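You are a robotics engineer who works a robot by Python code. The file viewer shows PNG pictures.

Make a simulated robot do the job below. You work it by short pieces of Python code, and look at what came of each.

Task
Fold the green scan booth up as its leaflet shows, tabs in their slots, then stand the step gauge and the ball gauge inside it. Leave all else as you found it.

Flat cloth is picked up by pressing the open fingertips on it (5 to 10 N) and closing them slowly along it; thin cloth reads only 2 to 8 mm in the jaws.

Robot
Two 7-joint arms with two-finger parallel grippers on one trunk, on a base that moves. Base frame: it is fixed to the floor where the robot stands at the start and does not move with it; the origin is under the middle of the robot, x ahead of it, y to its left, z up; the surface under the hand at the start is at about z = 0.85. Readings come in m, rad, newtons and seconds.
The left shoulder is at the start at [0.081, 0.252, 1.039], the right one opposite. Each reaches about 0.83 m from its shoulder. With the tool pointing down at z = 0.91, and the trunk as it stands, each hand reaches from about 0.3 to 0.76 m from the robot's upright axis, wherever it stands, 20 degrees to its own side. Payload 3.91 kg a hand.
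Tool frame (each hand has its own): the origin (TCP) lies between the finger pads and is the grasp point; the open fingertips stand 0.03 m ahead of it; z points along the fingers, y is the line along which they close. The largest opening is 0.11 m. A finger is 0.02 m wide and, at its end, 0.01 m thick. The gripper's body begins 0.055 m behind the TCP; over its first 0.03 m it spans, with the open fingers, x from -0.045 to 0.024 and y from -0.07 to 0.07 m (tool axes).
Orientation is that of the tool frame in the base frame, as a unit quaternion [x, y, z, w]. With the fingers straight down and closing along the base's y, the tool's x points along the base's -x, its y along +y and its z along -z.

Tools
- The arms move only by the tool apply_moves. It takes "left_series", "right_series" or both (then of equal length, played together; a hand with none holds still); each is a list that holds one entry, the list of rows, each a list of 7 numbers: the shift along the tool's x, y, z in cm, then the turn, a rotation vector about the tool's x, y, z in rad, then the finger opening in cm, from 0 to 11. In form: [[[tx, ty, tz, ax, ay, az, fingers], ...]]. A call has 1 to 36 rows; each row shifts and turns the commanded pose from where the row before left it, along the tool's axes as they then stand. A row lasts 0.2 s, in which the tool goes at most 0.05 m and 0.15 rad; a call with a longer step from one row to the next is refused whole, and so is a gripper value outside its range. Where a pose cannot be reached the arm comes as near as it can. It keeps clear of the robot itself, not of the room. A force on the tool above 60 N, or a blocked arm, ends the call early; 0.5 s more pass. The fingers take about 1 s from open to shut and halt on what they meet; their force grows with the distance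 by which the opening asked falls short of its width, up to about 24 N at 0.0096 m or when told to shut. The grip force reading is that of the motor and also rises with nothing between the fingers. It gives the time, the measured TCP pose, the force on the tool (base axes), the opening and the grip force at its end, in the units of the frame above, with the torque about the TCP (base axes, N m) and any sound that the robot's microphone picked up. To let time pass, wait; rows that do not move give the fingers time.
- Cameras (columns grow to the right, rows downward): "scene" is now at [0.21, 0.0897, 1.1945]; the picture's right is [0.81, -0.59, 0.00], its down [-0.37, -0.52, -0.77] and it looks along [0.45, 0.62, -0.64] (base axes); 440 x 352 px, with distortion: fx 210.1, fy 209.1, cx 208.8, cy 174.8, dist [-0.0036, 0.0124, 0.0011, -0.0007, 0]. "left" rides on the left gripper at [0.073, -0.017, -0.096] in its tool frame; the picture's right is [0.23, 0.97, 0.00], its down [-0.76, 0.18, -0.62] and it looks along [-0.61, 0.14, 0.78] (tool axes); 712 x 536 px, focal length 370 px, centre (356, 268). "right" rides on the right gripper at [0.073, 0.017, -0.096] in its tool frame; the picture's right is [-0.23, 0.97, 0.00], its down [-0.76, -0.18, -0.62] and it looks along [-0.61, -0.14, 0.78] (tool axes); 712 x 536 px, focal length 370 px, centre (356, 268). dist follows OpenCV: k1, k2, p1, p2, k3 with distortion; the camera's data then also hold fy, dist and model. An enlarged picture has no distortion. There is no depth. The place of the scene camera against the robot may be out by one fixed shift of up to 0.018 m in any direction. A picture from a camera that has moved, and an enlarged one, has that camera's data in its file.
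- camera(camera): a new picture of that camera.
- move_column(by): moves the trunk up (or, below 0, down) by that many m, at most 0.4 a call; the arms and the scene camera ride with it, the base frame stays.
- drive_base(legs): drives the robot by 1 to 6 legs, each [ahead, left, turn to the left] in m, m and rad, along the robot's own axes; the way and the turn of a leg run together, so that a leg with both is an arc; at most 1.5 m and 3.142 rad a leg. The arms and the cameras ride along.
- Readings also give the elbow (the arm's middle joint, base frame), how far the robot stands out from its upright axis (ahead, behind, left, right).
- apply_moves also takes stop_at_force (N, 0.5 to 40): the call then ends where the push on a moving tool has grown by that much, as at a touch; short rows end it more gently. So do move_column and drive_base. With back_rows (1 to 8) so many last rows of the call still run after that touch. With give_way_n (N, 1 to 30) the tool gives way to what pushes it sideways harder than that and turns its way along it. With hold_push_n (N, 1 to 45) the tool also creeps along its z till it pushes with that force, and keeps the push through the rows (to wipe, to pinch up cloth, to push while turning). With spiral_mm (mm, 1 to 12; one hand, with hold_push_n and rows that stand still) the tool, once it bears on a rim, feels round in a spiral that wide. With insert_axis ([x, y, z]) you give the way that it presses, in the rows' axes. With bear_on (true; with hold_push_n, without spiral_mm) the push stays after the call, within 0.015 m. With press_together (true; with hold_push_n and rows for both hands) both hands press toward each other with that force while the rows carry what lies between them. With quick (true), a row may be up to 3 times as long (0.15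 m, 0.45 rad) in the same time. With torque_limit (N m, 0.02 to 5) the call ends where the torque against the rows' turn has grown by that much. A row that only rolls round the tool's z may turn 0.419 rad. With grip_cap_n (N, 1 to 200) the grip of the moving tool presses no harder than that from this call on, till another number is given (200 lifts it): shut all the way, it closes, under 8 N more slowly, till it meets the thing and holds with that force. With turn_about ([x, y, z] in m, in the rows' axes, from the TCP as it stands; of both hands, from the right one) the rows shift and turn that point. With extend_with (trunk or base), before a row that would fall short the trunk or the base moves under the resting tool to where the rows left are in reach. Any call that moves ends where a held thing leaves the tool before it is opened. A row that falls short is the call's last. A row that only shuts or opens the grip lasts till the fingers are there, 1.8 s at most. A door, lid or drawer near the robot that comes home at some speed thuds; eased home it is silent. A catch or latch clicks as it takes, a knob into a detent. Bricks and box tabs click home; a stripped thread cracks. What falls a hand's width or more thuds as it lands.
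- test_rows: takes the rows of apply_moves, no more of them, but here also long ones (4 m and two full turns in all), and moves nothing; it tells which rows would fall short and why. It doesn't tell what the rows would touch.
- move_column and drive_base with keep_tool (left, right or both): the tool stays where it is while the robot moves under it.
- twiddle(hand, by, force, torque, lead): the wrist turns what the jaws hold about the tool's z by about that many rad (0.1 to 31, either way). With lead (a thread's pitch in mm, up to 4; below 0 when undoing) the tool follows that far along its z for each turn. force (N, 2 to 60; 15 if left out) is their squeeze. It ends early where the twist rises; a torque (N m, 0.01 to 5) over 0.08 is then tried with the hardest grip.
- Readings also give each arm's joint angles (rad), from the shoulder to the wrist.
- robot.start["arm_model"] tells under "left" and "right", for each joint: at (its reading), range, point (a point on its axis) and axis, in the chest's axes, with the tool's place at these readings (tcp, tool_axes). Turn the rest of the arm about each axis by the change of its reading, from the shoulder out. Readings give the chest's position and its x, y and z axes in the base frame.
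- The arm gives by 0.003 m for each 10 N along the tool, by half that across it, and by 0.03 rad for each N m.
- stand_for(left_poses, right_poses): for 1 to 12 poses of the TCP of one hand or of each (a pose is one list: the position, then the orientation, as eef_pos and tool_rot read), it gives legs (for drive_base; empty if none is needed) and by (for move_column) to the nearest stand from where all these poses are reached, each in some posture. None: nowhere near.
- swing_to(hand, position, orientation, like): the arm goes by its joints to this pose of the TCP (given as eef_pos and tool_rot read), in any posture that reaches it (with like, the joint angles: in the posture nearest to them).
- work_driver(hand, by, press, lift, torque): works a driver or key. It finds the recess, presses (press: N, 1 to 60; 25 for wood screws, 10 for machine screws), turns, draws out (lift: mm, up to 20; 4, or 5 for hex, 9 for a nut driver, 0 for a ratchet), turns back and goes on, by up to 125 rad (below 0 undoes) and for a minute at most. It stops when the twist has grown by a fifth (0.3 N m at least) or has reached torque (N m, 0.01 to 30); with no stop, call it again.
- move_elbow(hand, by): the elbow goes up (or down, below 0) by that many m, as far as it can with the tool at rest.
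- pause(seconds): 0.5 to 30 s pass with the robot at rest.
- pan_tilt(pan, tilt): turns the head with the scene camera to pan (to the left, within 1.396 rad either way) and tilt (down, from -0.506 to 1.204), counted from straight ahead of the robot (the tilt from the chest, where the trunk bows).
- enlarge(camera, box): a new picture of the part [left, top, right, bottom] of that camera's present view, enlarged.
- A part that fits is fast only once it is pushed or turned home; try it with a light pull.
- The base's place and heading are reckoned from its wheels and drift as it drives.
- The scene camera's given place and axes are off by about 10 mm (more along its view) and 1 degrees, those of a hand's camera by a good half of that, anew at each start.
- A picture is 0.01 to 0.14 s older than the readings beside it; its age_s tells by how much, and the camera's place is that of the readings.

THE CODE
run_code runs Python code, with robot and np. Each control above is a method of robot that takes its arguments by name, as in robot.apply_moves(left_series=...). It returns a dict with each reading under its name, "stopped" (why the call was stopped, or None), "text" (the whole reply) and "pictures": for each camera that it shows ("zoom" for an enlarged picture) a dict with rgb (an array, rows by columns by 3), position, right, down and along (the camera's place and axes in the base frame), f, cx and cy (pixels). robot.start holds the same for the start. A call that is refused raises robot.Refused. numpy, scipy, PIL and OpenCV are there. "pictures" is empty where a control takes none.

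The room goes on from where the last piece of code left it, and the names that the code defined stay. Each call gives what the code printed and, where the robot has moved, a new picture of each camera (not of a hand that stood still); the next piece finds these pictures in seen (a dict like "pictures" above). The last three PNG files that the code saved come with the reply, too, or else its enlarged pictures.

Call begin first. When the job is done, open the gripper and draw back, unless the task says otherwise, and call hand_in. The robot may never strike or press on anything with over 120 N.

Request:
begin()

```text
The code runs in /workdir/runs/start0.
clock: 0.0
left_eef_pos: [0.3274, 0.377, 1.0874]
left_tool_rot: [0.001, 1.0, 0.0, 0.0]
left_force: [0.0, -0.2, 0.1]
left_wrist_torque: [0.0, 0.0, -0.02]
left_grip_width: 0.1099
left_grasp_force: 0.1
left_joint angles: [0.623, 1.93, 0.592, 2.122, -0.909, 1.861, -2.384]
left_elbow: [0.0992, 0.557, 1.1699]
right_eef_pos: [0.4812, 0.0369, 1.0719]
right_tool_rot: [0.0, 1.0, 0.0, 0.001]
right_force: [0.6, -0.3, -0.2]
right_wrist_torque: [-0.02, -0.01, 0.01]
right_grip_width: 0.1101
right_grasp_force: 0.1
right_joint angles: [2.393, 0.016, -1.175, 1.321, -1.424, 2.009, -1.756]
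right_elbow: [0.402, -0.2276, 1.1272]
trunk travel left (down, up): [-0.3, 0.214]
robot x, y, heading: [0.0001, 0.0009, -0.002]
stands out: [0.528, 0.316, 0.636, 0.317]
chest position: [0.0654, 0.0004, 1.0495]
chest axes: [[0.8328, 0.0, -0.5536], [0.0, 1.0, 0.0], [0.5536, 0.0, 0.8328]]
head pan, tilt: [0.946, 0.693]
at 0 s; pictures: scene, right, left
```

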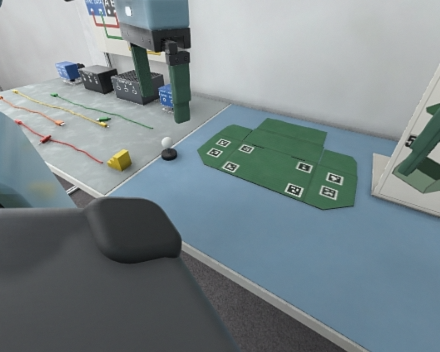

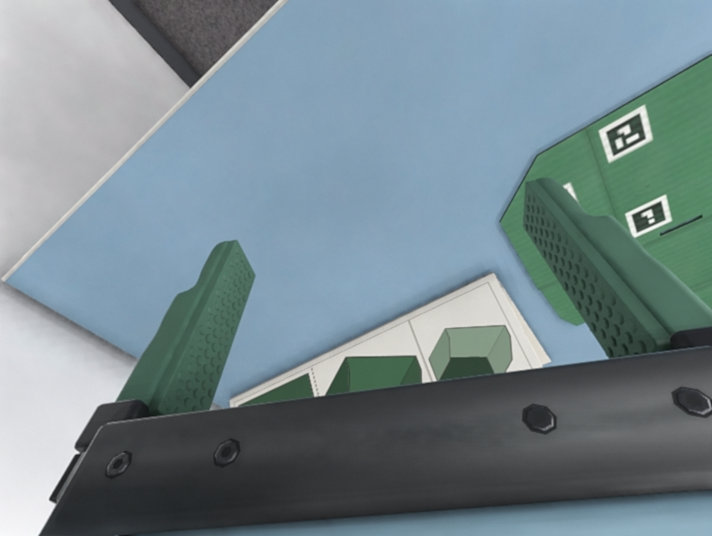

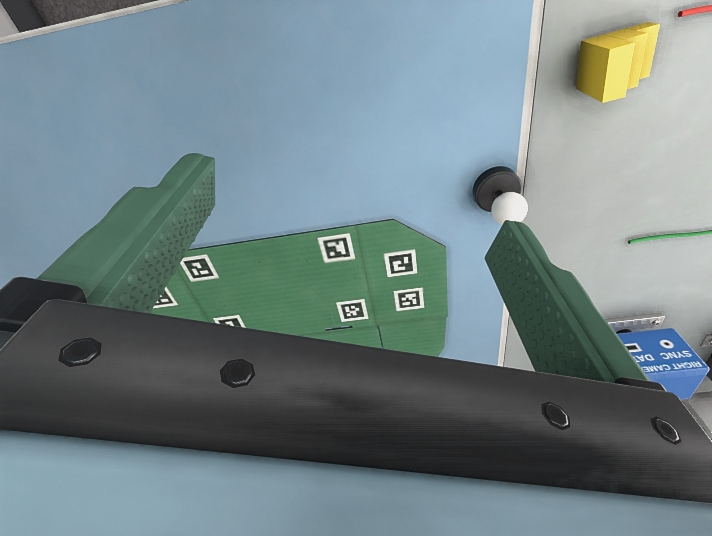

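```python
print(robot.start.keys())
for k,v in robot.start.items():
    if k not in ('pictures','text'): print(k, v)
for k,p in robot.start['pictures'].items():
    print(k, {a:b for a,b in p.items() if a!='rgb'})
r=robot.enlarge(camera='scene', box=[185,100,375,230])
r=robot.enlarge(camera='scene', box=[340,60,440,230])
r=robot.enlarge(camera='scene', box=[90,110,220,200])
```

```text
dict_keys(['stopped', 'text', 'clock', 'left_eef_pos', 'left_tool_rot', 'left_force', 'left_wrist_torque', 'left_grip_width', 'left_grasp_force', 'left_joint angles', 'left_elbow', 'right_eef_pos', 'right_tool_rot', 'right_force', 'right_wrist_torque', 'right_grip_width', 'right_grasp_force', 'right_joint angles', 'right_elbow', 'trunk travel left (down, up)', 'robot x, y, heading', 'stands out', 'chest position', 'chest axes', 'head pan, tilt', 'pictures', 'arm_model'])
stopped None
clock 0.0
left_eef_pos [0.3274, 0.377, 1.0874]
left_tool_rot [0.001, 1.0, 0.0, 0.0]
left_force [0.0, -0.2, 0.1]
left_wrist_torque [0.0, 0.0, -0.02]
left_grip_width 0.1099
left_grasp_force 0.1
left_joint angles [0.623, 1.93, 0.592, 2.122, -0.909, 1.861, -2.384]
left_elbow [0.0992, 0.557, 1.1699]
right_eef_pos [0.4812, 0.0369, 1.0719]
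right_tool_rot [0.0, 1.0, 0.0, 0.001]
right_force [0.6, -0.3, -0.2]
right_wrist_torque [-0.02, -0.01, 0.01]
right_grip_width 0.1101
right_grasp_force 0.1
right_joint angles [2.393, 0.016, -1.175, 1.321, -1.424, 2.009, -1.756]
right_elbow [0.402, -0.2276, 1.1272]
trunk travel left (down, up) [-0.3, 0.214]
robot x, y, heading [0.0001, 0.0009, -0.002]
stands out [0.528, 0.316, 0.636, 0.317]
chest position [0.0654, 0.0004, 1.0495]
chest axes [[0.8328, 0.0, -0.5536], [0.0, 1.0, 0.0], [0.5536, 0.0, 0.8328]]
head pan, tilt [0.946, 0.693]
arm_model {'left': {'at': [0.62343, 1.92946, 0.59202, 2.12302, -0.90949, 1.86104, -2.38395], 'range': [[-1.15192, 2.96706], [-0.40143, 2.56563], [-2.56563, 2.56563], [0.03491, 2.51327], [-2.86234, 2.86234], [-2.00713, 2.00713], [-3.00197, 3.00197]], 'point': [[0.02, 0.182, 0.0], [0.02, 0.252, 0.0], [-0.0005, 0.3455, 0.0285], [-0.0371, 0.5577, 0.1221], [0.0049, 0.5139, 0.205], [0.0929, 0.3764, 0.3354], [0.1234, 0.3764, 0.2896]], 'axis': [[0.0, -1.0, 0.0], [0.8119, 0.0, 0.5838], [0.205, -0.9363, -0.2851], [0.9066, 0.2914, -0.3052], [-0.4215, 0.658, -0.624], [0.5718, 0.7269, 0.3803], [-0.5538, -0.0001, 0.8327]], 'slides': [False, False, False, False, False, False, False], 'tcp': [0.1981, 0.3764, 0.1772], 'tool_axes': [[-0.8327, -0.0007, -0.5538], [-0.0006, 1.0, -0.0003], [0.5538, 0.0001, -0.8327]]}, 'right': {'at': [2.39302, 0.01501, -1.17513, 1.32087, -1.42489, 2.00835, -1.75598], 'range': [[-1.15192, 2.96706], [-0.40143, 2.56563], [-2.56563, 2.56563], [0.03491, 2.51327], [-2.86234, 2.86234], [-2.00713, 2.00713], [-3.00197, 3.00197]], 'point': [[0.02, -0.182, 0.0], [0.02, -0.252, 0.0], [0.088, -0.2535, 0.0731], [0.2383, -0.2293, 0.252], [0.2507, -0.1491, 0.315], [0.2306, 0.0369, 0.408], [0.2611, 0.0369, 0.3622]], 'axis': [[0.0, -1.0, 0.0], [0.7326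, 0.0, -0.6807], [0.6806, -0.015, 0.7325], [-0.6799, -0.3853, 0.6239], [-0.0961, 0.8903, 0.4451], [-0.8181, 0.184, -0.5449], [0.5543, 0.0, -0.8323]], 'slides': [False, False, False, False, False, False, False], 'tcp': [0.3359, 0.0369, 0.2498], 'tool_axes': [[-0.8323, -0.0001, -0.5543], [-0.0001, 1.0, 0.0], [0.5543, 0.0, -0.8323]]}}
scene {'position': array([0.21  , 0.0897, 1.1945]), 'right': array([ 0.8107, -0.5855,  0.    ]), 'down': array([-0.3739, -0.5177, -0.7696]), 'along': array([ 0.4506,  0.6239, -0.6385]), 'f': 210.1, 'cx': 208.8, 'cy': 174.8, 'fy': 209.1, 'dist': array([-0.0036,  0.0124,  0.0011, -0.0007,  0.    ]), 'model': 'radial', 'age_s': 0.041}
right {'position': array([0.4109, 0.0538, 1.1671]), 'right': array([0.2283, 0.9736, 0.0011]), 'down': array([ 0.7605, -0.1791,  0.6243]), 'along': array([ 0.608 , -0.1416, -0.7812]), 'f': 369.5, 'cx': 356.0, 'cy': 268.0, 'age_s': 0.022}
left {'position': array([0.256 , 0.3593, 1.1837]), 'right': array([-0.227 ,  0.9739,  0.0016]), 'down': array([0.7607, 0.1762, 0.6247]), 'along': array([ 0.6081,  0.1431, -0.7808]), 'f': 369.5, 'cx': 356.0, 'cy': 268.0, 'age_s': 0.04}
at 0 s; pictures: 002_zoom.png, 003_zoom.png, 004_zoom.png
```

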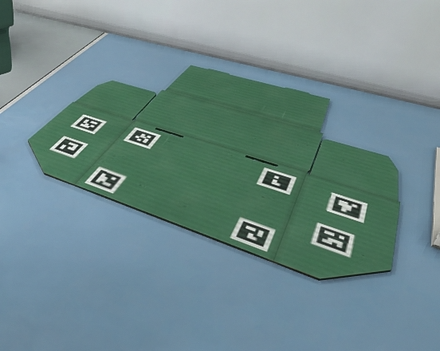

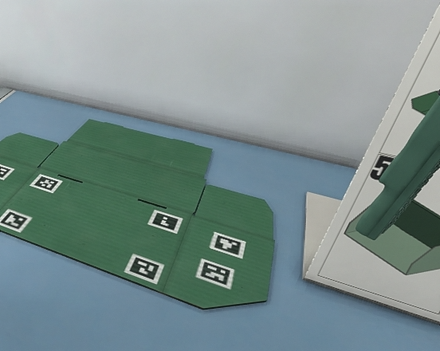

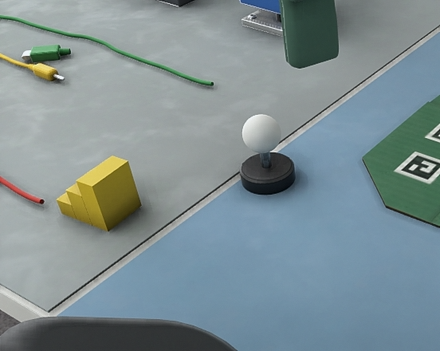

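```python
r=robot.pan_tilt(pan=0.1,tilt=0.45)
print(r['text'])
```

```text
clock: 1.6
left_eef_pos: [0.3274, 0.377, 1.0874]
left_tool_rot: [0.001, 1.0, 0.0, 0.0]
left_force: [0.6, -0.2, -1.0]
left_wrist_torque: [0.0, 0.0, 0.0]
left_grip_width: 0.1099
left_grasp_force: 0.1
left_joint angles: [0.623, 1.93, 0.592, 2.122, -0.909, 1.861, -2.384]
left_elbow: [0.0992, 0.557, 1.1699]
right_eef_pos: [0.4812, 0.0369, 1.0719]
right_tool_rot: [0.0, 1.0, 0.0, 0.0]
right_force: [0.0, 0.1, -0.2]
right_wrist_torque: [0.03, -0.01, 0.02]
right_grip_width: 0.1101
right_grasp_force: 0.0
right_joint angles: [2.393, 0.016, -1.175, 1.321, -1.424, 2.009, -1.756]
right_elbow: [0.402, -0.2276, 1.1272]
trunk travel left (down, up): [-0.3, 0.214]
robot x, y, heading: [0.0001, 0.0009, -0.002]
stands out: [0.528, 0.316, 0.636, 0.317]
chest position: [0.0654, 0.0004, 1.0495]
chest axes: [[0.8328, 0.0, -0.5536], [0.0, 1.0, 0.0], [0.5536, 0.0, 0.8328]]
head pan, tilt: [0.099, 0.452]
at 2 s; pictures: scene
```

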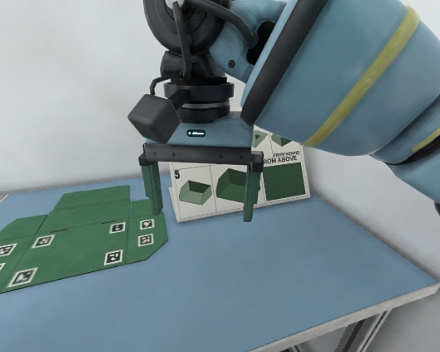

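```python
import cv2, PIL.Image as Im
from scipy.spatial.transform import Rotation as Rot, Slerp
np.set_printoptions(precision=4, suppress=True, linewidth=150)
S={'last':robot.start}
def ray(p,u,v):
    if 'dist' in p and p.get('dist') is not None and np.any(p['dist']):
        K=np.array([[p['f'],0,p['cx']],[0,p.get('fy',p['f']),p['cy']],[0,0,1]])
        x,y=cv2.undistortPoints(np.array([[[u,v]]],float),K,np.array(p['dist']))[0,0]
    else:
        x=(u-p['cx'])/p['f']; y=(v-p['cy'])/p.get('fy',p['f'])
    d=np.array(p['along'])+x*np.array(p['right'])+y*np.array(p['down'])
    return np.array(p['position']),d/np.linalg.norm(d)
def onz(p,u,v,z=0.85):
    o,d=ray(p,u,v); return o+d*(z-o[2])/d[2]
def proj(p,X):
    d=np.array(X)-p['position']; z=d@p['along']
    return np.array([p['cx']+p['f']*(d@p['right'])/z, p['cy']+p.get('fy',p['f'])*(d@p['down'])/z])
def tri(obs):
    A=np.zeros((3,3)); b=np.zeros(3)
    for p,u,v in obs:
        o,d=ray(p,u,v); M=np.eye(3)-np.outer(d,d); A+=M; b+=M@o
    X=np.linalg.solve(A,b)
    return X,[np.round(proj(p,X)-[u,v],1) for p,u,v in obs]
p0=robot.start['pictures']['scene']; p1=seen['scene']
for n,(u,v) in dict(front1=(182,246),front2=(355,351),seam=(105,196),backseam=(231,104),back=(400,141),ball=(169,157),step=(120,167),
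   b_fl=(203,164),b_fr=(322,210),b_far_l=(267,118),b_far_r=(327,132),leaf=(372,195)).items(): print(n,onz(p0,u,v))
for n,(u,v) in dict(front1=(250,351),frontR=(439,285),backR=(313,192),leafL=(176,223),leafR=(311,198),back=(0,193)).items(): print(n,onz(p1,u,v))
```

```text
front1 [0.2942 0.2896 0.85  ]
front2 [0.3981 0.0335 0.85  ]
seam [0.2161 0.5036 0.85  ]
backseam [0.8152 0.7627 0.85  ]
back [1.0454 0.2082 0.85  ]
ball [0.4078 0.558  0.85  ]
step [0.279 0.593 0.85 ]
b_fl [0.4675 0.4734 0.85  ]
b_fr [0.5801 0.189  0.85  ]
b_far_l [0.8341 0.5733 0.85  ]
b_far_r [0.9155 0.3767 0.85  ]
leaf [0.7149 0.1477 0.85  ]
front1 [ 0.4389 -0.0321  0.85  ]
frontR [ 0.5886 -0.403   0.85  ]
backR [ 0.9301 -0.2857  0.85  ]
leafL [0.7176 0.1481 0.85  ]
leafR [ 0.8888 -0.2656  0.85  ]
back [0.8183 0.7852 0.85  ]
at 2 s; pictures: none, as the robot has not moved
```

```python
def upd(r):
    if 'left_eef_pos' in r: S['last']=r
    return r
def pose(h):
    r=S['last']; return np.array(r[h+'_eef_pos']), Rot.from_quat(r[h+'_tool_rot'])
G={'left':11.0,'right':11.0}
def brief(r):
    s=f"t={r.get('clock')} stop={r.get('stopped')}"
    for h in ('left','right'):
        s+=f"\n {h[0].upper()} p={r[h+'_eef_pos']} q={r[h+'_tool_rot']} F={r[h+'_force']} w={r[h+'_grip_width']} g={r[h+'_grasp_force']}"
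    known=('clock','left_','right_','trunk','robot x','stands','chest','head','at ')
    for l in r['text'].split('\n'):
        if not l.startswith(known): s+='\n  >> '+l
    print(s)
def interp(p0,R0,p1,R1,n):
    dv=(R0.inv()*R1).as_rotvec()
    return [(p0+(p1-p0)*k/n, R0*Rot.from_rotvec(dv*k/n)) for k in range(1,n+1)]
def nsteps(p0,R0,p1,R1,ds=0.04,da=0.13):
    return int(max(1,np.ceil(np.linalg.norm(p1-p0)/ds),np.ceil((R0.inv()*R1).magnitude()/da)))
def rows_from(p,R,poses,grip):
    rows=[]
    gs=grip if hasattr(grip,'__len__') else [grip]*len(poses)
    for (q,Q),g in zip(poses,gs):
        t=R.inv().apply(q-p)*100; a=(R.inv()*Q).as_rotvec()
        rows.append([float(x) for x in (*t,*a,g)]); p,R=q,Q
    return rows
def path(h,wps,ds=0.04,da=0.13):
    p,R=pose(h); out=[]
    for q,Q in wps:
        q=np.array(q,float); Q=R if Q is None else Q
        out+=interp(p,R,q,Q,nsteps(p,R,q,Q,ds,da)); p,R=q,Q
    return out
def go(h,wps,grip=None,ds=0.04,da=0.13,quiet=False,**kw):
    if grip is not None: G[h]=grip
    ps=path(h,wps,ds,da); r=None
    while ps:
        c,ps=ps[:36],ps[36:]
        r=upd(robot.apply_moves(**{h+'_series':[rows_from(*pose(h),c,G[h])]},**kw))
        if r['stopped']: break
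    if not quiet: brief(r)
    return r
def test(h,wps):
    p,R=pose(h)
    r=robot.test_rows(**{h+'_series':[rows_from(p,R,[(np.array(q,float),R if Q is None else Q) for q,Q in wps],G[h])]})
    print(r['text']); return r
def down(yaw=0.0):
    return Rot.from_euler('z',yaw)*Rot.from_quat([0,1,0,0])
upd(r)
test('right',[([0.33,-0.2,1.0],None)])
r=go('right',[([0.33,-0.2,1.0],None)])
print(r['right_elbow'],r['stands out'])
```

```text
every row is in reach
t=3.8 stop=stopped in row 8 (right hand): the arm was blocked (forearm on something outside); the commanded pose is now the measured one
 L p=[0.3264, 0.3772, 1.0872] q=[0.001, 1.0, 0.0, 0.0] F=[-0.5, -0.3, 0.4] w=0.1099 g=0.1
 R p=[0.3369, -0.19, 1.0031] q=[-0.002, 1.0, 0.001, 0.003] F=[-0.5, -0.1, 0.7] w=0.1101 g=0.2
  >> right joints allow a turn about the tool's z of: [4.712, -1.396]
  >> the right forearm leant on something, up to 29 N
  >> stops so far: 1
  >> stopped in row 8 (right hand): the arm was blocked (forearm on something outside); the commanded pose is now the measured one
[0.3008, -0.4923, 1.1266] [0.392, 0.316, 0.637, 0.557]
at 4 s; pictures: scene, right
```

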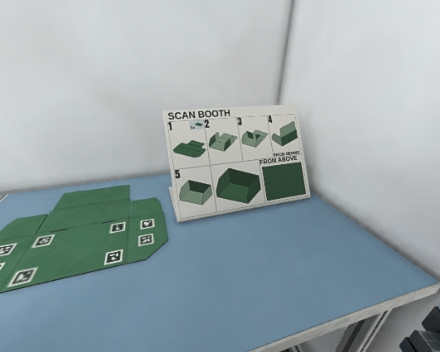

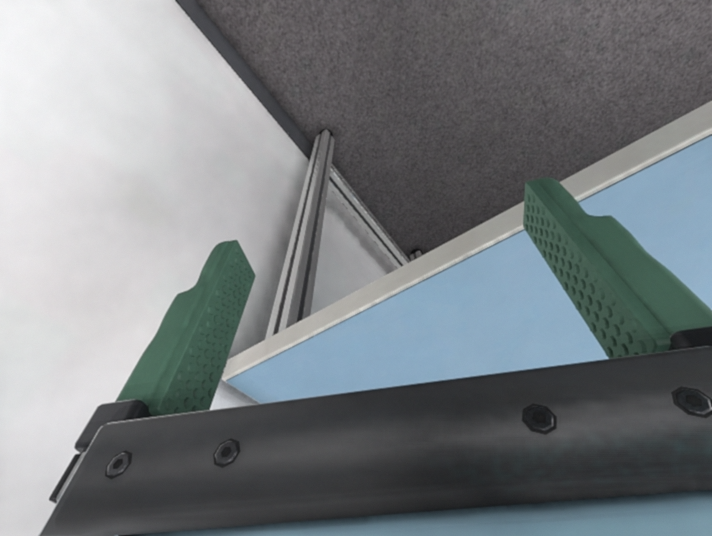

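```python
r=go('right',[([0.37,-0.135,1.02],None)],ds=0.02)
print(r['right_elbow'],r['stands out'])
def zoom(cam,box,name=None,rot=False,scale=2):
    z=robot.enlarge(camera=cam,box=[int(b) for b in box])['pictures']['zoom']
    if name:
        im=Im.fromarray(z['rgb'])
        if rot: im=im.rotate(180)
        im=im.resize((int(im.width*scale),int(im.height*scale)),Im.LANCZOS); im.save(name)
    return z
z=zoom('scene',[160,100,240,164],'a.png',scale=2.5)
z=zoom('scene',[230,100,310,164],'b.png',scale=2.5)
z=zoom('scene',[165,150,265,230],'c.png',scale=2.5)
```

```text
t=4.9 stop=None
 L p=[0.3271, 0.3769, 1.0863] q=[0.001, 1.0, 0.0, 0.0] F=[1.0, -0.1, 0.0] w=0.1099 g=0.1
 R p=[0.3707, -0.1326, 1.0199] q=[-0.003, 1.0, -0.001, 0.003] F=[0.5, -0.4, -0.1] w=0.1101 g=0.1
  >> right joints allow a turn about the tool's z of: [4.712, -1.396]
  >> the right forearm leant on something, up to 10 N
  >> stops so far: 1
[0.338, -0.4311, 1.1494] [0.43, 0.316, 0.636, 0.501]
at 5 s; pictures: scene, right, a.png, b.png, c.png
```

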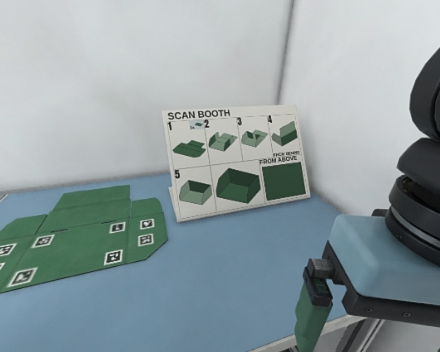

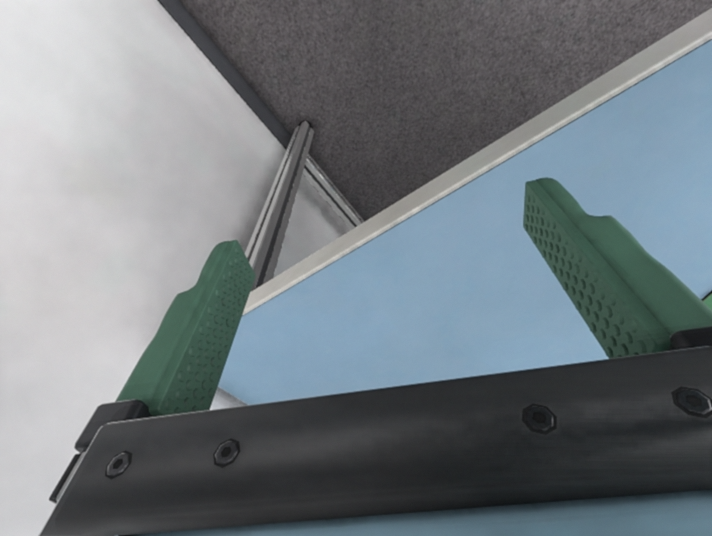

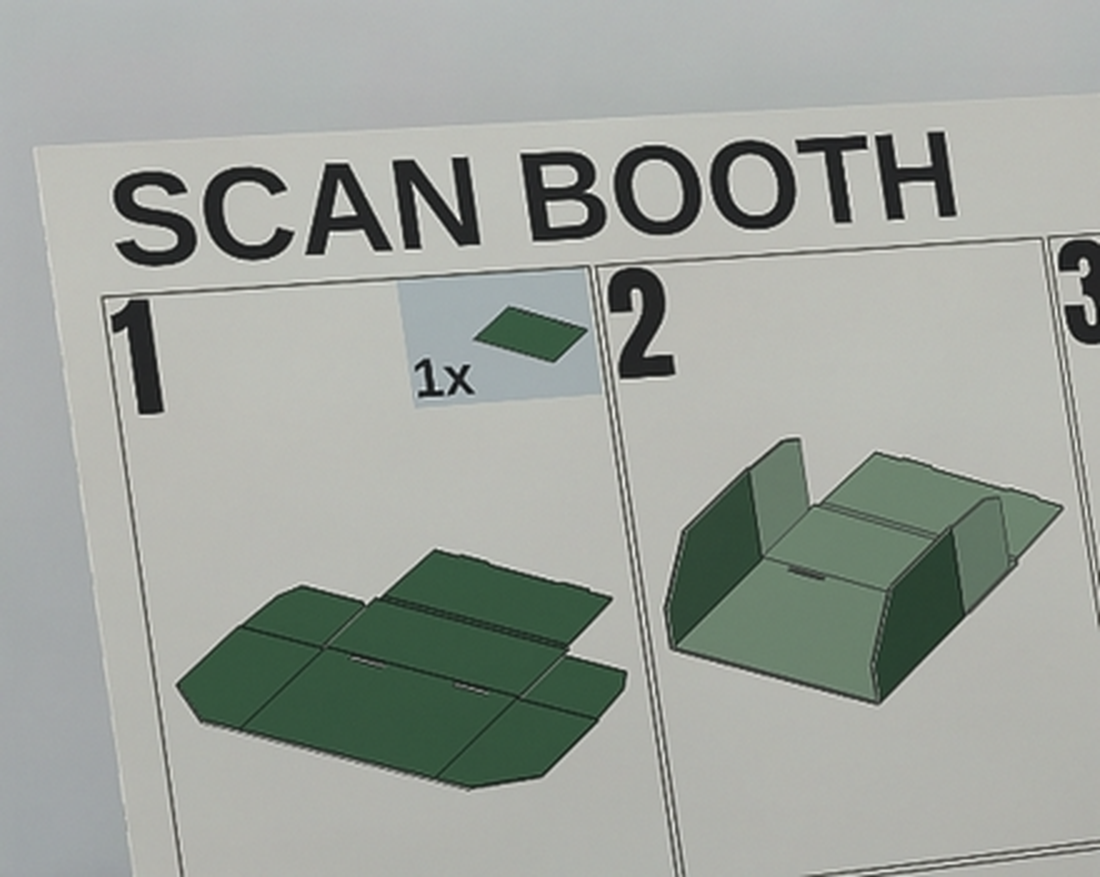

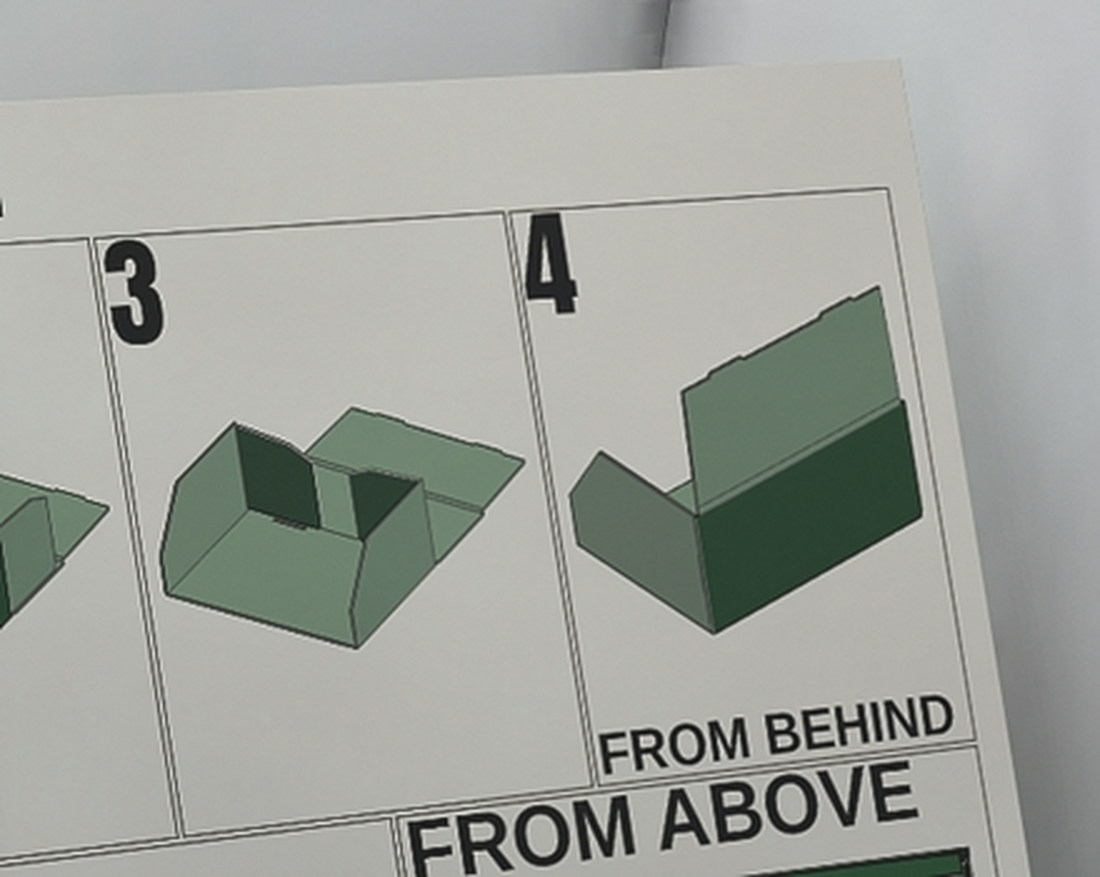

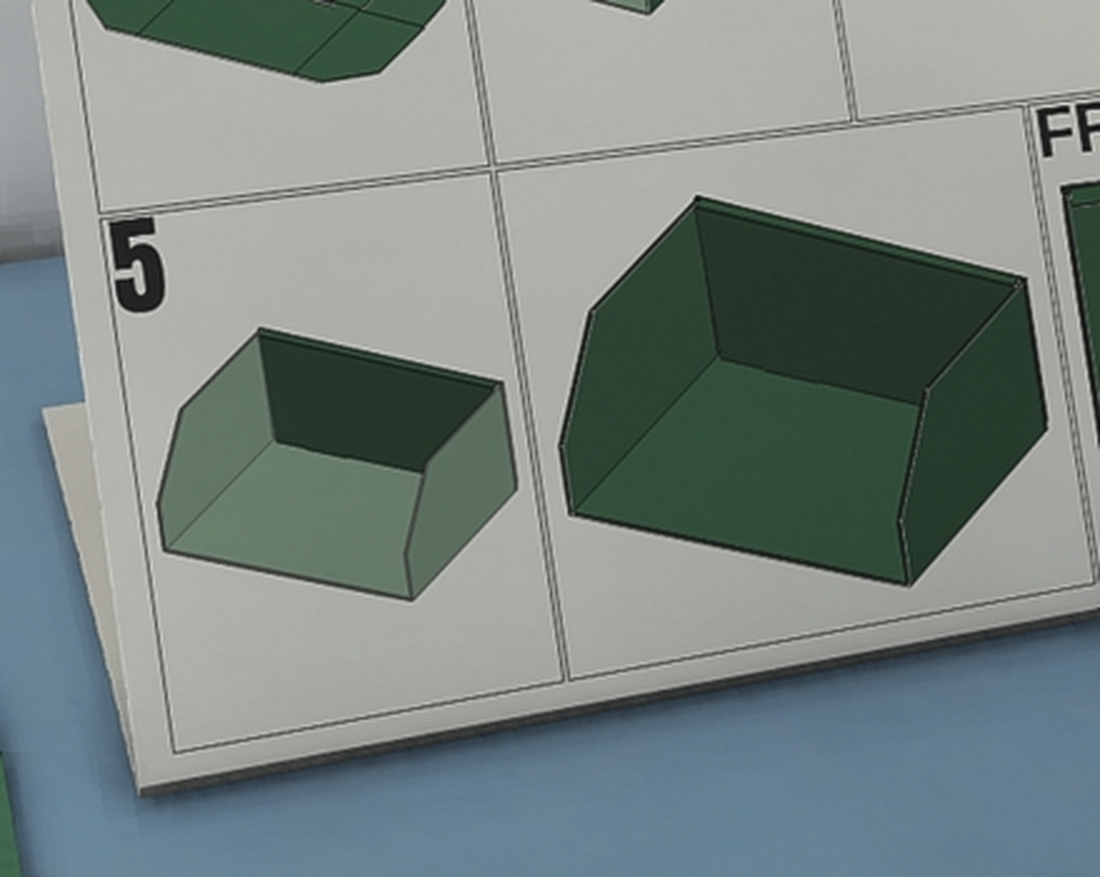

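```python
z=zoom('scene',[250,150,320,206],'a.png',scale=2)
views=[]
for pan,tilt in [(1.39,0.3),(1.39,0.9),(0.7,0.3),(-0.7,0.4),(-1.39,0.4),(0.5,1.1)]:
    r=upd(robot.pan_tilt(pan=pan,tilt=tilt)); views.append(robot.camera(camera='scene')['pictures']['scene'])
Im.fromarray(np.vstack([np.hstack([v['rgb'] for v in views[:3]]),np.hstack([v['rgb'] for v in views[3:]])])).save('b.png')
```

```text
at 15 s; pictures: scene, a.png, b.png
```

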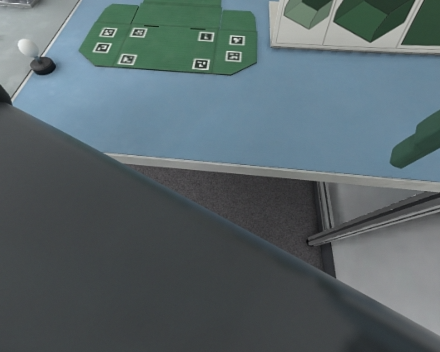

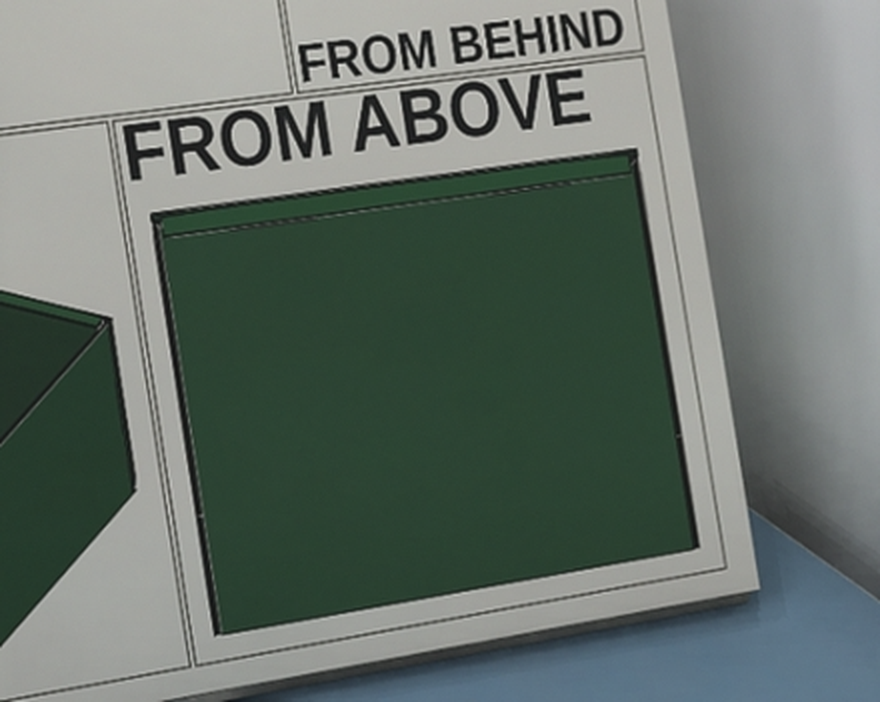

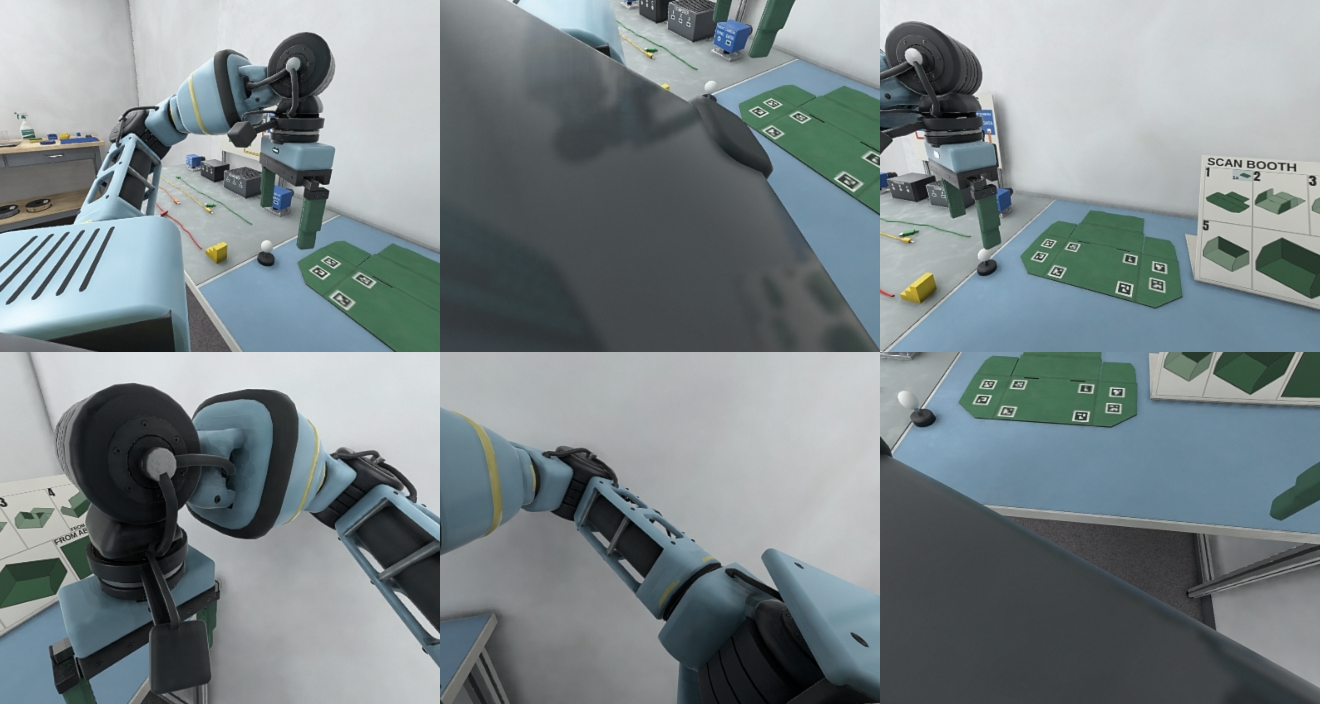

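```python
r=upd(robot.drive_base(legs=[[0,0,0.40],[0,0.10,0]])); print(r['text'])
r=upd(robot.pan_tilt(pan=0,tilt=0.5))
```

```text
clock: 17.8
left_eef_pos: [0.1131, 0.5677, 1.0872]
left_tool_rot: [-0.201, 0.98, -0.001, 0.001]
left_force: [0.3, 0.6, -0.9]
left_wrist_torque: [-0.02, -0.02, -0.01]
left_grip_width: 0.1099
left_grasp_force: 0.0
left_joint angles: [0.625, 1.93, 0.593, 2.121, -0.908, 1.862, -2.384]
left_elbow: [-0.1651, 0.6455, 1.1712]
right_eef_pos: [0.3524, 0.1156, 1.0204]
right_tool_rot: [-0.203, 0.979, 0.001, 0.003]
right_force: [-0.1, 1.6, 0.6]
right_wrist_torque: [-0.03, -0.01, 0.01]
right_grip_width: 0.1101
right_grasp_force: 0.0
right_joint angles: [2.538, 0.665, -1.396, 2.159, -1.094, 1.73, -1.587]
right_elbow: [0.4448, -0.1746, 1.1456]
trunk travel left (down, up): [-0.299, 0.215]
robot x, y, heading: [-0.0379, 0.0915, 0.397]
stands out: [0.43, 0.316, 0.638, 0.5]
chest position: [0.0197, 0.1185, 1.0497]
chest axes: [[0.7659, 0.3259, -0.5543], [-0.3926, 0.9197, -0.0018], [0.5092, 0.219, 0.8323]]
head pan, tilt: [0.499, 1.1]
stops so far: 1
at 19 s; pictures: scene, right, left
```

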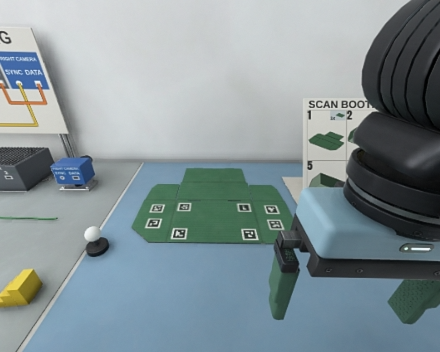

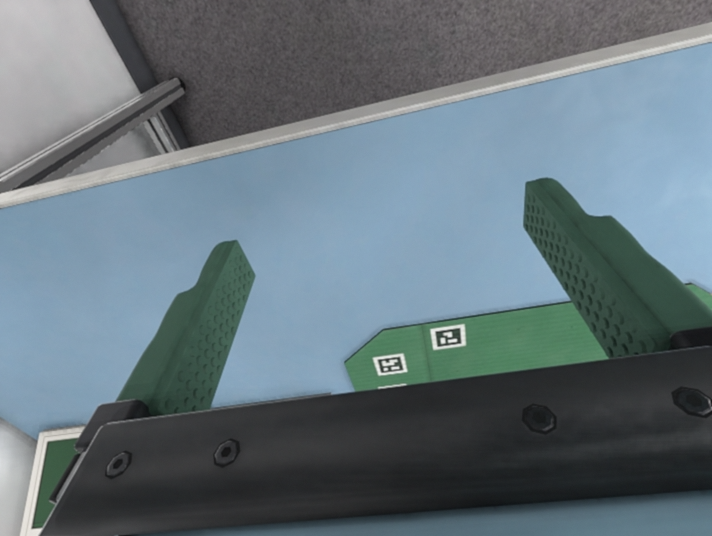

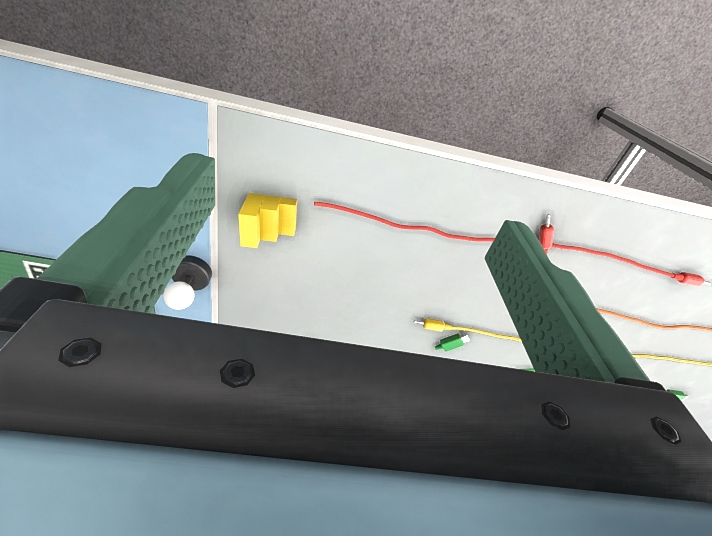

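```python
TH=0.400; WO=np.array([-0.0379,0.0915,0.0]); RW=Rot.from_euler('z',TH)
def toW(p): return RW.inv().apply(np.array(p,float)-WO)
def toB(p): return RW.apply(np.array(p,float))+WO
def pose(h):
    r=S['last']; return toW(r[h+'_eef_pos']), RW.inv()*Rot.from_quat(r[h+'_tool_rot'])
def force(h): return RW.inv().apply(S['last'][h+'_force'])
def W(p):
    q=dict(p); q['position']=toW(p['position'])
    for k in ('right','down','along'): q[k]=RW.inv().apply(p[k])
    return q
def cam(c): return W(robot.camera(camera=c)['pictures'][c])
def zoom(c,box,name=None,rot=False,scale=2):
    z=robot.enlarge(camera=c,box=[int(b) for b in box])['pictures']['zoom']
    if name: save(z['rgb'],name,rot,scale)
    return W(z)
def save(rgb,name,rot=False,scale=1):
    im=Im.fromarray(rgb)
    if rot: im=im.rotate(180)
    if scale!=1: im=im.resize((int(im.width*scale),int(im.height*scale)),Im.LANCZOS)
    im.save(name)
def brief(r,hands=('left','right')):
    s=f"t={r.get('clock')} stop={r.get('stopped')}"
    for h in hands:
        p=toW(r[h+'_eef_pos']); R=RW.inv()*Rot.from_quat(r[h+'_tool_rot']); M=R.as_matrix()
        s+=f"\n {h[0].upper()} p={p} z={M[:,2].round(2)} y={M[:,1].round(2)} F={RW.inv().apply(r[h+'_force']).round(1)} w={r[h+'_grip_width']} g={r[h+'_grasp_force']} elb={toW(r[h+'_elbow']).round(2)}"
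    known=('clock','left_','right_','trunk','robot x','stands','chest','head','at ','stops so far','right joints allow','left joints allow')
    for l in r['text'].split('\n'):
        if not l.startswith(known): s+='\n  >> '+l
    print(s)
brief(S['last'])
zs=zoom('scene',[125,130,305,274],'a.png',scale=2.5)
test('left',[([0.55,0.12,1.10],None)])
r=go('left',[([0.45,0.25,1.10],None),([0.55,0.10,1.10],None)])
```

```text
t=19.2 stop=None
 L p=[0.3247 0.3777 1.0877] z=[-0. -0. -1.] y=[-0.  1. -0.] F=[-0.5  0.2  0.4] w=0.1099 g=0.1 elb=[0.1  0.56 1.17]
 R p=[ 0.3688 -0.1325  1.0196] z=[ 0.01  0.   -1.  ] y=[-0.01  1.    0.  ] F=[-0.1  0.   0. ] w=0.1101 g=0.0 elb=[ 0.34 -0.43  1.15]
left hand would fall short: row 1 (row 1: joint 2 at its end (1 is at the shoulder); short by 0.074 m and 0.0 rad; another posture of the arm reaches the last pose; with extend_with the robot looks for a place from which the rows are in reach)
t=21.7 stop=None
 L p=[0.5017 0.1739 1.0985] z=[ 0.   -0.01 -1.  ] y=[-0.    1.   -0.01] F=[ 0.3 -0.1 -0.7] w=0.1099 g=0.0 elb=[0.33 0.41 1.19]
 R p=[ 0.3687 -0.1327  1.0198] z=[ 0.01  0.   -1.  ] y=[-0.01  1.    0.  ] F=[-0.1  0.1  0.2] w=0.1101 g=0.0 elb=[ 0.34 -0.43  1.14]
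  >> left hand out of reach, approached as far as the arm can: row 8 (row 8: joint 2 at its end (1 is at the shoulder); short by 0.014 m and 0.0 rad)
at 22 s; pictures: scene, left, a.png
```

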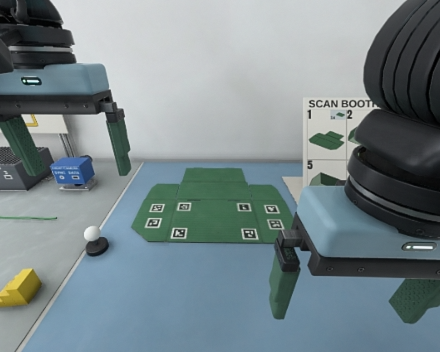

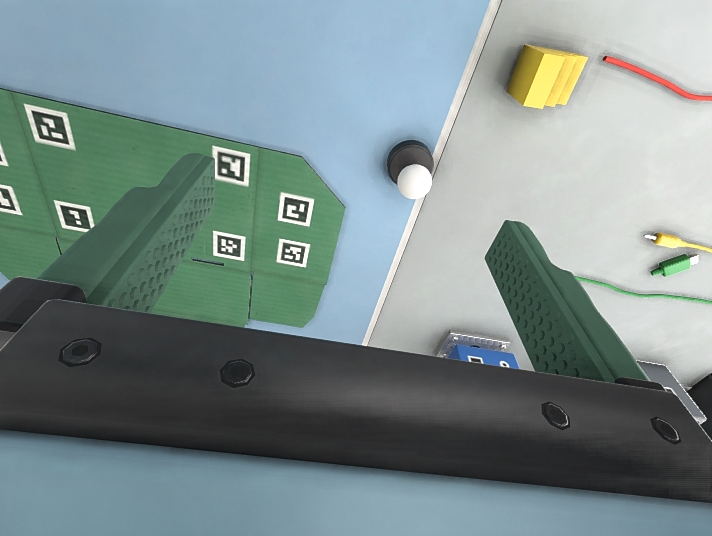

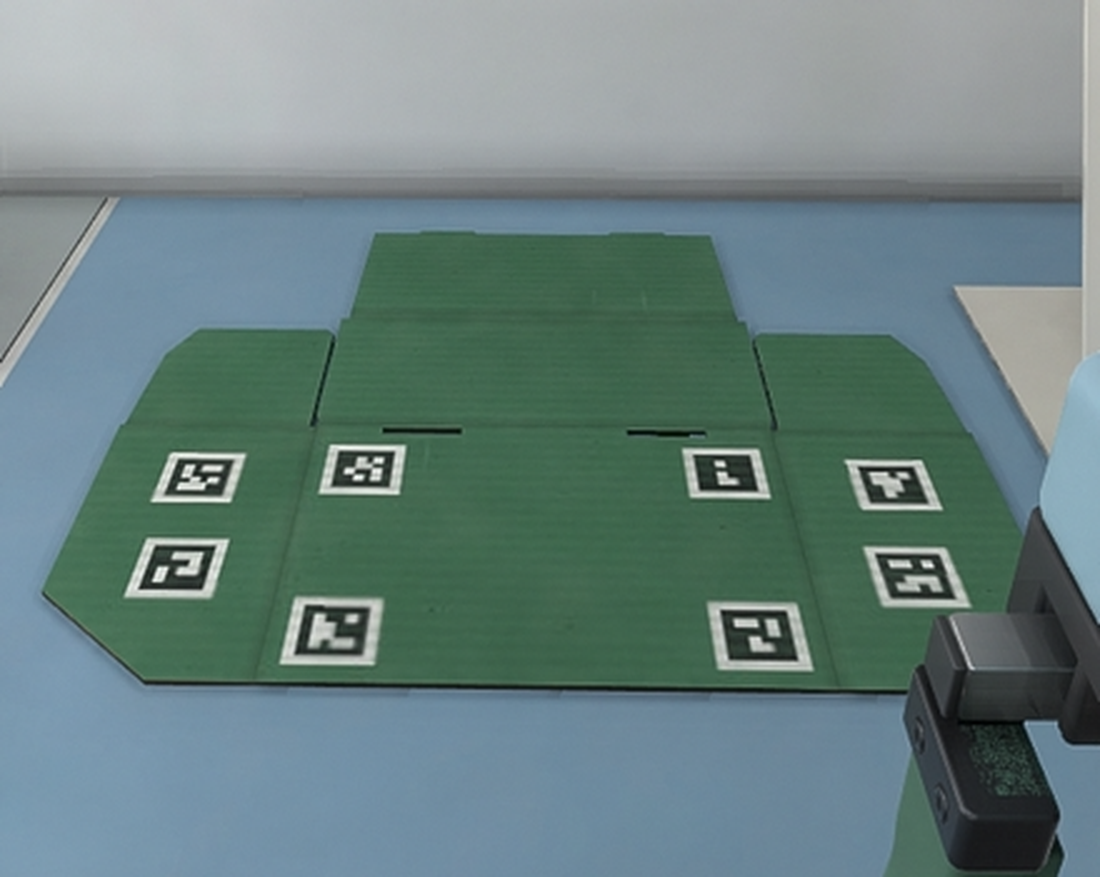

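```python
print(S['last']['text'])
pts=dict(base_fl=(259,682),base_fr=(836,688),base_bl=(316,428),base_br=(775,433),L_f=(145,681),L_c=(42,593),L_b=(122,424),earL1=(168,351),earL2=(197,329),earL3=(330,330),
 R_b=(974,434),earR1=(924,358),earR2=(890,335),earR3=(758,334),back_l=(341,320),back_r=(746,323),flap_l=(374,233),flap_r=(711,236),tab1a=(420,231),tab1b=(474,231),tab2a=(609,233),tab2b=(664,233),
 slot1a=(383,431),slot1b=(462,431),slot2a=(627,433),slot2b=(706,434),leafback=(954,286),wall=(600,200))
for n,(u,v) in pts.items(): print(n,onz(zs,u/2.5,v/2.5,0.853))
pl=W(seen['left'])
for n,(u,v) in dict(L_f=(303,156),L_c=(346,207),earL1=(318,314),earL2=(304,327),base_bl=(251,274)).items():
    a=pts[n]; print(n,onz(pl,u,v,0.853),tri([(pl,u,v),(zs,a[0]/2.5,a[1]/2.5)]))
```

```text
clock: 21.7
left_eef_pos: [0.3565, 0.4471, 1.0985]
left_tool_rot: [-0.201, 0.979, -0.003, 0.003]
left_force: [0.3, 0.0, -0.7]
left_wrist_torque: [0.01, -0.01, 0.0]
left_grip_width: 0.1099
left_grasp_force: 0.0
left_joint angles: [-0.457, 2.559, 1.592, 1.56, -1.122, 1.868, -2.087]
left_elbow: [0.1068, 0.601, 1.1854]
left hand out of reach, approached as far as the arm can: row 8 (row 8: joint 2 at its end (1 is at the shoulder); short by 0.014 m and 0.0 rad)
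right_eef_pos: [0.3534, 0.1129, 1.0198]
right_tool_rot: [-0.203, 0.979, 0.001, 0.003]
right_force: [-0.1, 0.1, 0.2]
right_wrist_torque: [0.0, 0.02, 0.0]
right_grip_width: 0.1101
right_grasp_force: 0.0
right_joint angles: [2.543, 0.665, -1.393, 2.157, -1.091, 1.731, -1.587]
right_elbow: [0.4412, -0.1742, 1.1436]
left joints allow a turn about the tool's z of: [0.873, -5.061]
trunk travel left (down, up): [-0.299, 0.215]
robot x, y, heading: [-0.038, 0.0918, 0.397]
stands out: [0.553, 0.316, 0.477, 0.502]
chest position: [0.02, 0.1169, 1.0474]
chest axes: [[0.7646, 0.3265, -0.5556], [-0.3927, 0.9197, 0.0001], [0.511, 0.2181, 0.8315]]
head pan, tilt: [0.002, 0.499]
stops so far: 1
base_fl [0.6099 0.098  0.853 ]
base_fr [ 0.6081 -0.1176  0.853 ]
base_bl [0.7726 0.0995 0.853 ]
base_br [ 0.7696 -0.1234  0.853 ]
L_f [0.6102 0.1409 0.853 ]
L_c [0.6571 0.1951 0.853 ]
L_b [0.7755 0.1949 0.853 ]
earL1 [0.8426 0.1886 0.853 ]
earL2 [0.8655 0.1781 0.853 ]
earL3 [0.8648 0.1047 0.853 ]
R_b [ 0.7693 -0.2195  0.853 ]
earR1 [ 0.8378 -0.2144  0.853 ]
earR2 [ 0.8611 -0.2024  0.853 ]
earR3 [ 0.8618 -0.1303  0.853 ]
back_l [0.8756 0.0999 0.853 ]
back_r [ 0.8735 -0.1256  0.853 ]
flap_l [0.9834 0.0923 0.853 ]
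flap_r [ 0.9803 -0.1203  0.853 ]
tab1a [0.9863 0.0634 0.853 ]
tab1b [0.9865 0.0291 0.853 ]
tab2a [ 0.9842 -0.0563  0.853 ]
tab2b [ 0.9843 -0.0911  0.853 ]
slot1a [0.7703 0.0666 0.853 ]
slot1b [0.7705 0.0282 0.853 ]
slot2a [ 0.7693 -0.0517  0.853 ]
slot2b [ 0.7686 -0.0899  0.853 ]
leafback [ 0.9164 -0.2539  0.853 ]
wall [ 1.0329 -0.0534  0.853 ]
L_f [0.5749 0.1369 0.853 ] (array([0.5655, 0.1321, 0.891 ]), [array([-9.3,  5.8]), array([-9.5,  7.7])])
L_c [0.619  0.1888 0.853 ] (array([0.6024, 0.178 , 0.8956]), [array([-8.8,  5.2]), array([-9.4,  6.8])])
earL1 [0.7839 0.1876 0.853 ] (array([0.7564, 0.1739, 0.8946]), [array([-10.5,   7.7]), array([-10. ,   9.2])])
earL2 [0.8135 0.1734 0.853 ] (array([0.7845, 0.164 , 0.8912]), [array([-7.7,  6.6]), array([-6.9,  7.6])])
base_bl [0.7354 0.0975 0.853 ] (array([0.7191, 0.0958, 0.8821]), [array([-6.5,  5.6]), array([-5.4,  6.8])])
at 22 s; pictures: none, as the robot has not moved
```

```python
AM=robot.start['arm_model']
def chest(r=None):
    r=r or S['last']; return toW(r['chest position']), RW.inv().as_matrix()@np.array(r['chest axes']).T
def rod(a,t):
    K=np.array([[0,-a[2],a[1]],[a[2],0,-a[0]],[-a[1],a[0],0]]); return np.eye(3)+np.sin(t)*K+(1-np.cos(t))*K@K
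MD={h:dict(at=np.array(m['at']),lo=np.array(m['range'])[:,0],hi=np.array(m['range'])[:,1],pt=np.array(m['point']),ax=np.array(m['axis'])/np.linalg.norm(m['axis'],axis=1)[:,None],tcp=np.array(m['tcp']),R=Rot.from_matrix(np.array(m['tool_axes']).T).as_matrix()) for h,m in AM.items() if h in('left','right')}
def fk(h,q,ch=None):
    m=MD[h]; t,R=ch or chest(); P=[];A=[]
    for i in range(7):
        P.append(R@m['pt'][i]+t); A.append(R@m['ax'][i])
        Q=rod(m['ax'][i],q[i]-m['at'][i]); t=t+R@(m['pt'][i]-Q@m['pt'][i]); R=R@Q
    return R@m['tcp']+t, R@m['R'], np.array(P), np.array(A)
def joints(h): return np.array(S['last'][h+'_joint angles'])
for h in ('left','right'):
    p,R,P,A=fk(h,joints(h)); print(h,p,pose(h)[0],(Rot.from_matrix(R).inv()*pose(h)[1]).magnitude(),P[3],toW(S['last'][h+'_elbow']))
r=upd(robot.move_column(by=0.15)); print(r['text']); brief(r); print(chest())
```

```text
left [0.5013 0.1737 1.0984] [0.5017 0.1739 1.0985] 0.003313761513252135 [0.3329 0.4118 1.1843] [0.3317 0.4129 1.1854]
right [ 0.3691 -0.131   1.0198] [ 0.3687 -0.1327  1.0198] 0.0028810816523978226 [ 0.3392 -0.4323  1.1459] [ 0.3378 -0.4313  1.1436]
clock: 24.1
left_eef_pos: [0.3049, 0.4234, 1.3439]
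left_tool_rot: [-0.201, 0.973, 0.019, 0.111]
left_force: [0.2, -0.3, 0.0]
left_wrist_torque: [0.0, 0.02, 0.03]
left_grip_width: 0.1099
left_grasp_force: 0.1
left_joint angles: [-0.454, 2.56, 1.585, 1.56, -1.117, 1.862, -2.086]
left_elbow: [0.0436, 0.5754, 1.3906]
right_eef_pos: [0.3547, 0.1142, 1.168]
right_tool_rot: [-0.203, 0.979, 0.002, 0.003]
right_force: [-0.7, 0.6, 0.6]
right_wrist_torque: [0.01, 0.03, 0.0]
right_grip_width: 0.1101
right_grasp_force: 0.0
right_joint angles: [1.986, 0.564, -1.063, 2.061, -1.269, 2.011, -1.573]
right_elbow: [0.4352, -0.146, 1.2196]
trunk travel left (down, up): [-0.449, 0.065]
robot x, y, heading: [-0.0379, 0.0918, 0.397]
stands out: [0.478, 0.28, 0.477, 0.482]
chest position: [-0.012, 0.1034, 1.1962]
chest axes: [[0.8587, 0.3666, -0.3582], [-0.3926, 0.9197, 0.0], [0.3295, 0.1407, 0.9336]]
head pan, tilt: [0.002, 0.499]
stops so far: 1
the left hand was carried 0.056 m aside
t=24.1 stop=None
 L p=[0.445  0.1722 1.3439] z=[ 0.22 -0.01 -0.97] y=[-0.01  1.   -0.01] F=[ 0.1 -0.4  0. ] w=0.1099 g=0.1 elb=[0.26 0.41 1.39]
 R p=[ 0.3704 -0.132   1.168 ] z=[ 0.01  0.   -1.  ] y=[-0.01  1.    0.  ] F=[-0.4  0.8  0.6] w=0.1101 g=0.0 elb=[ 0.34 -0.4   1.22]
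  >> the left hand was carried 0.056 m aside
(array([0.0285, 0.0009, 1.1962]), array([[ 0.9337, -0.0035,  0.3583],
       [ 0.0033,  1.    ,  0.0013],
       [-0.3582,  0.    ,  0.9336]]))
at 24 s; pictures: scene, right, left
```

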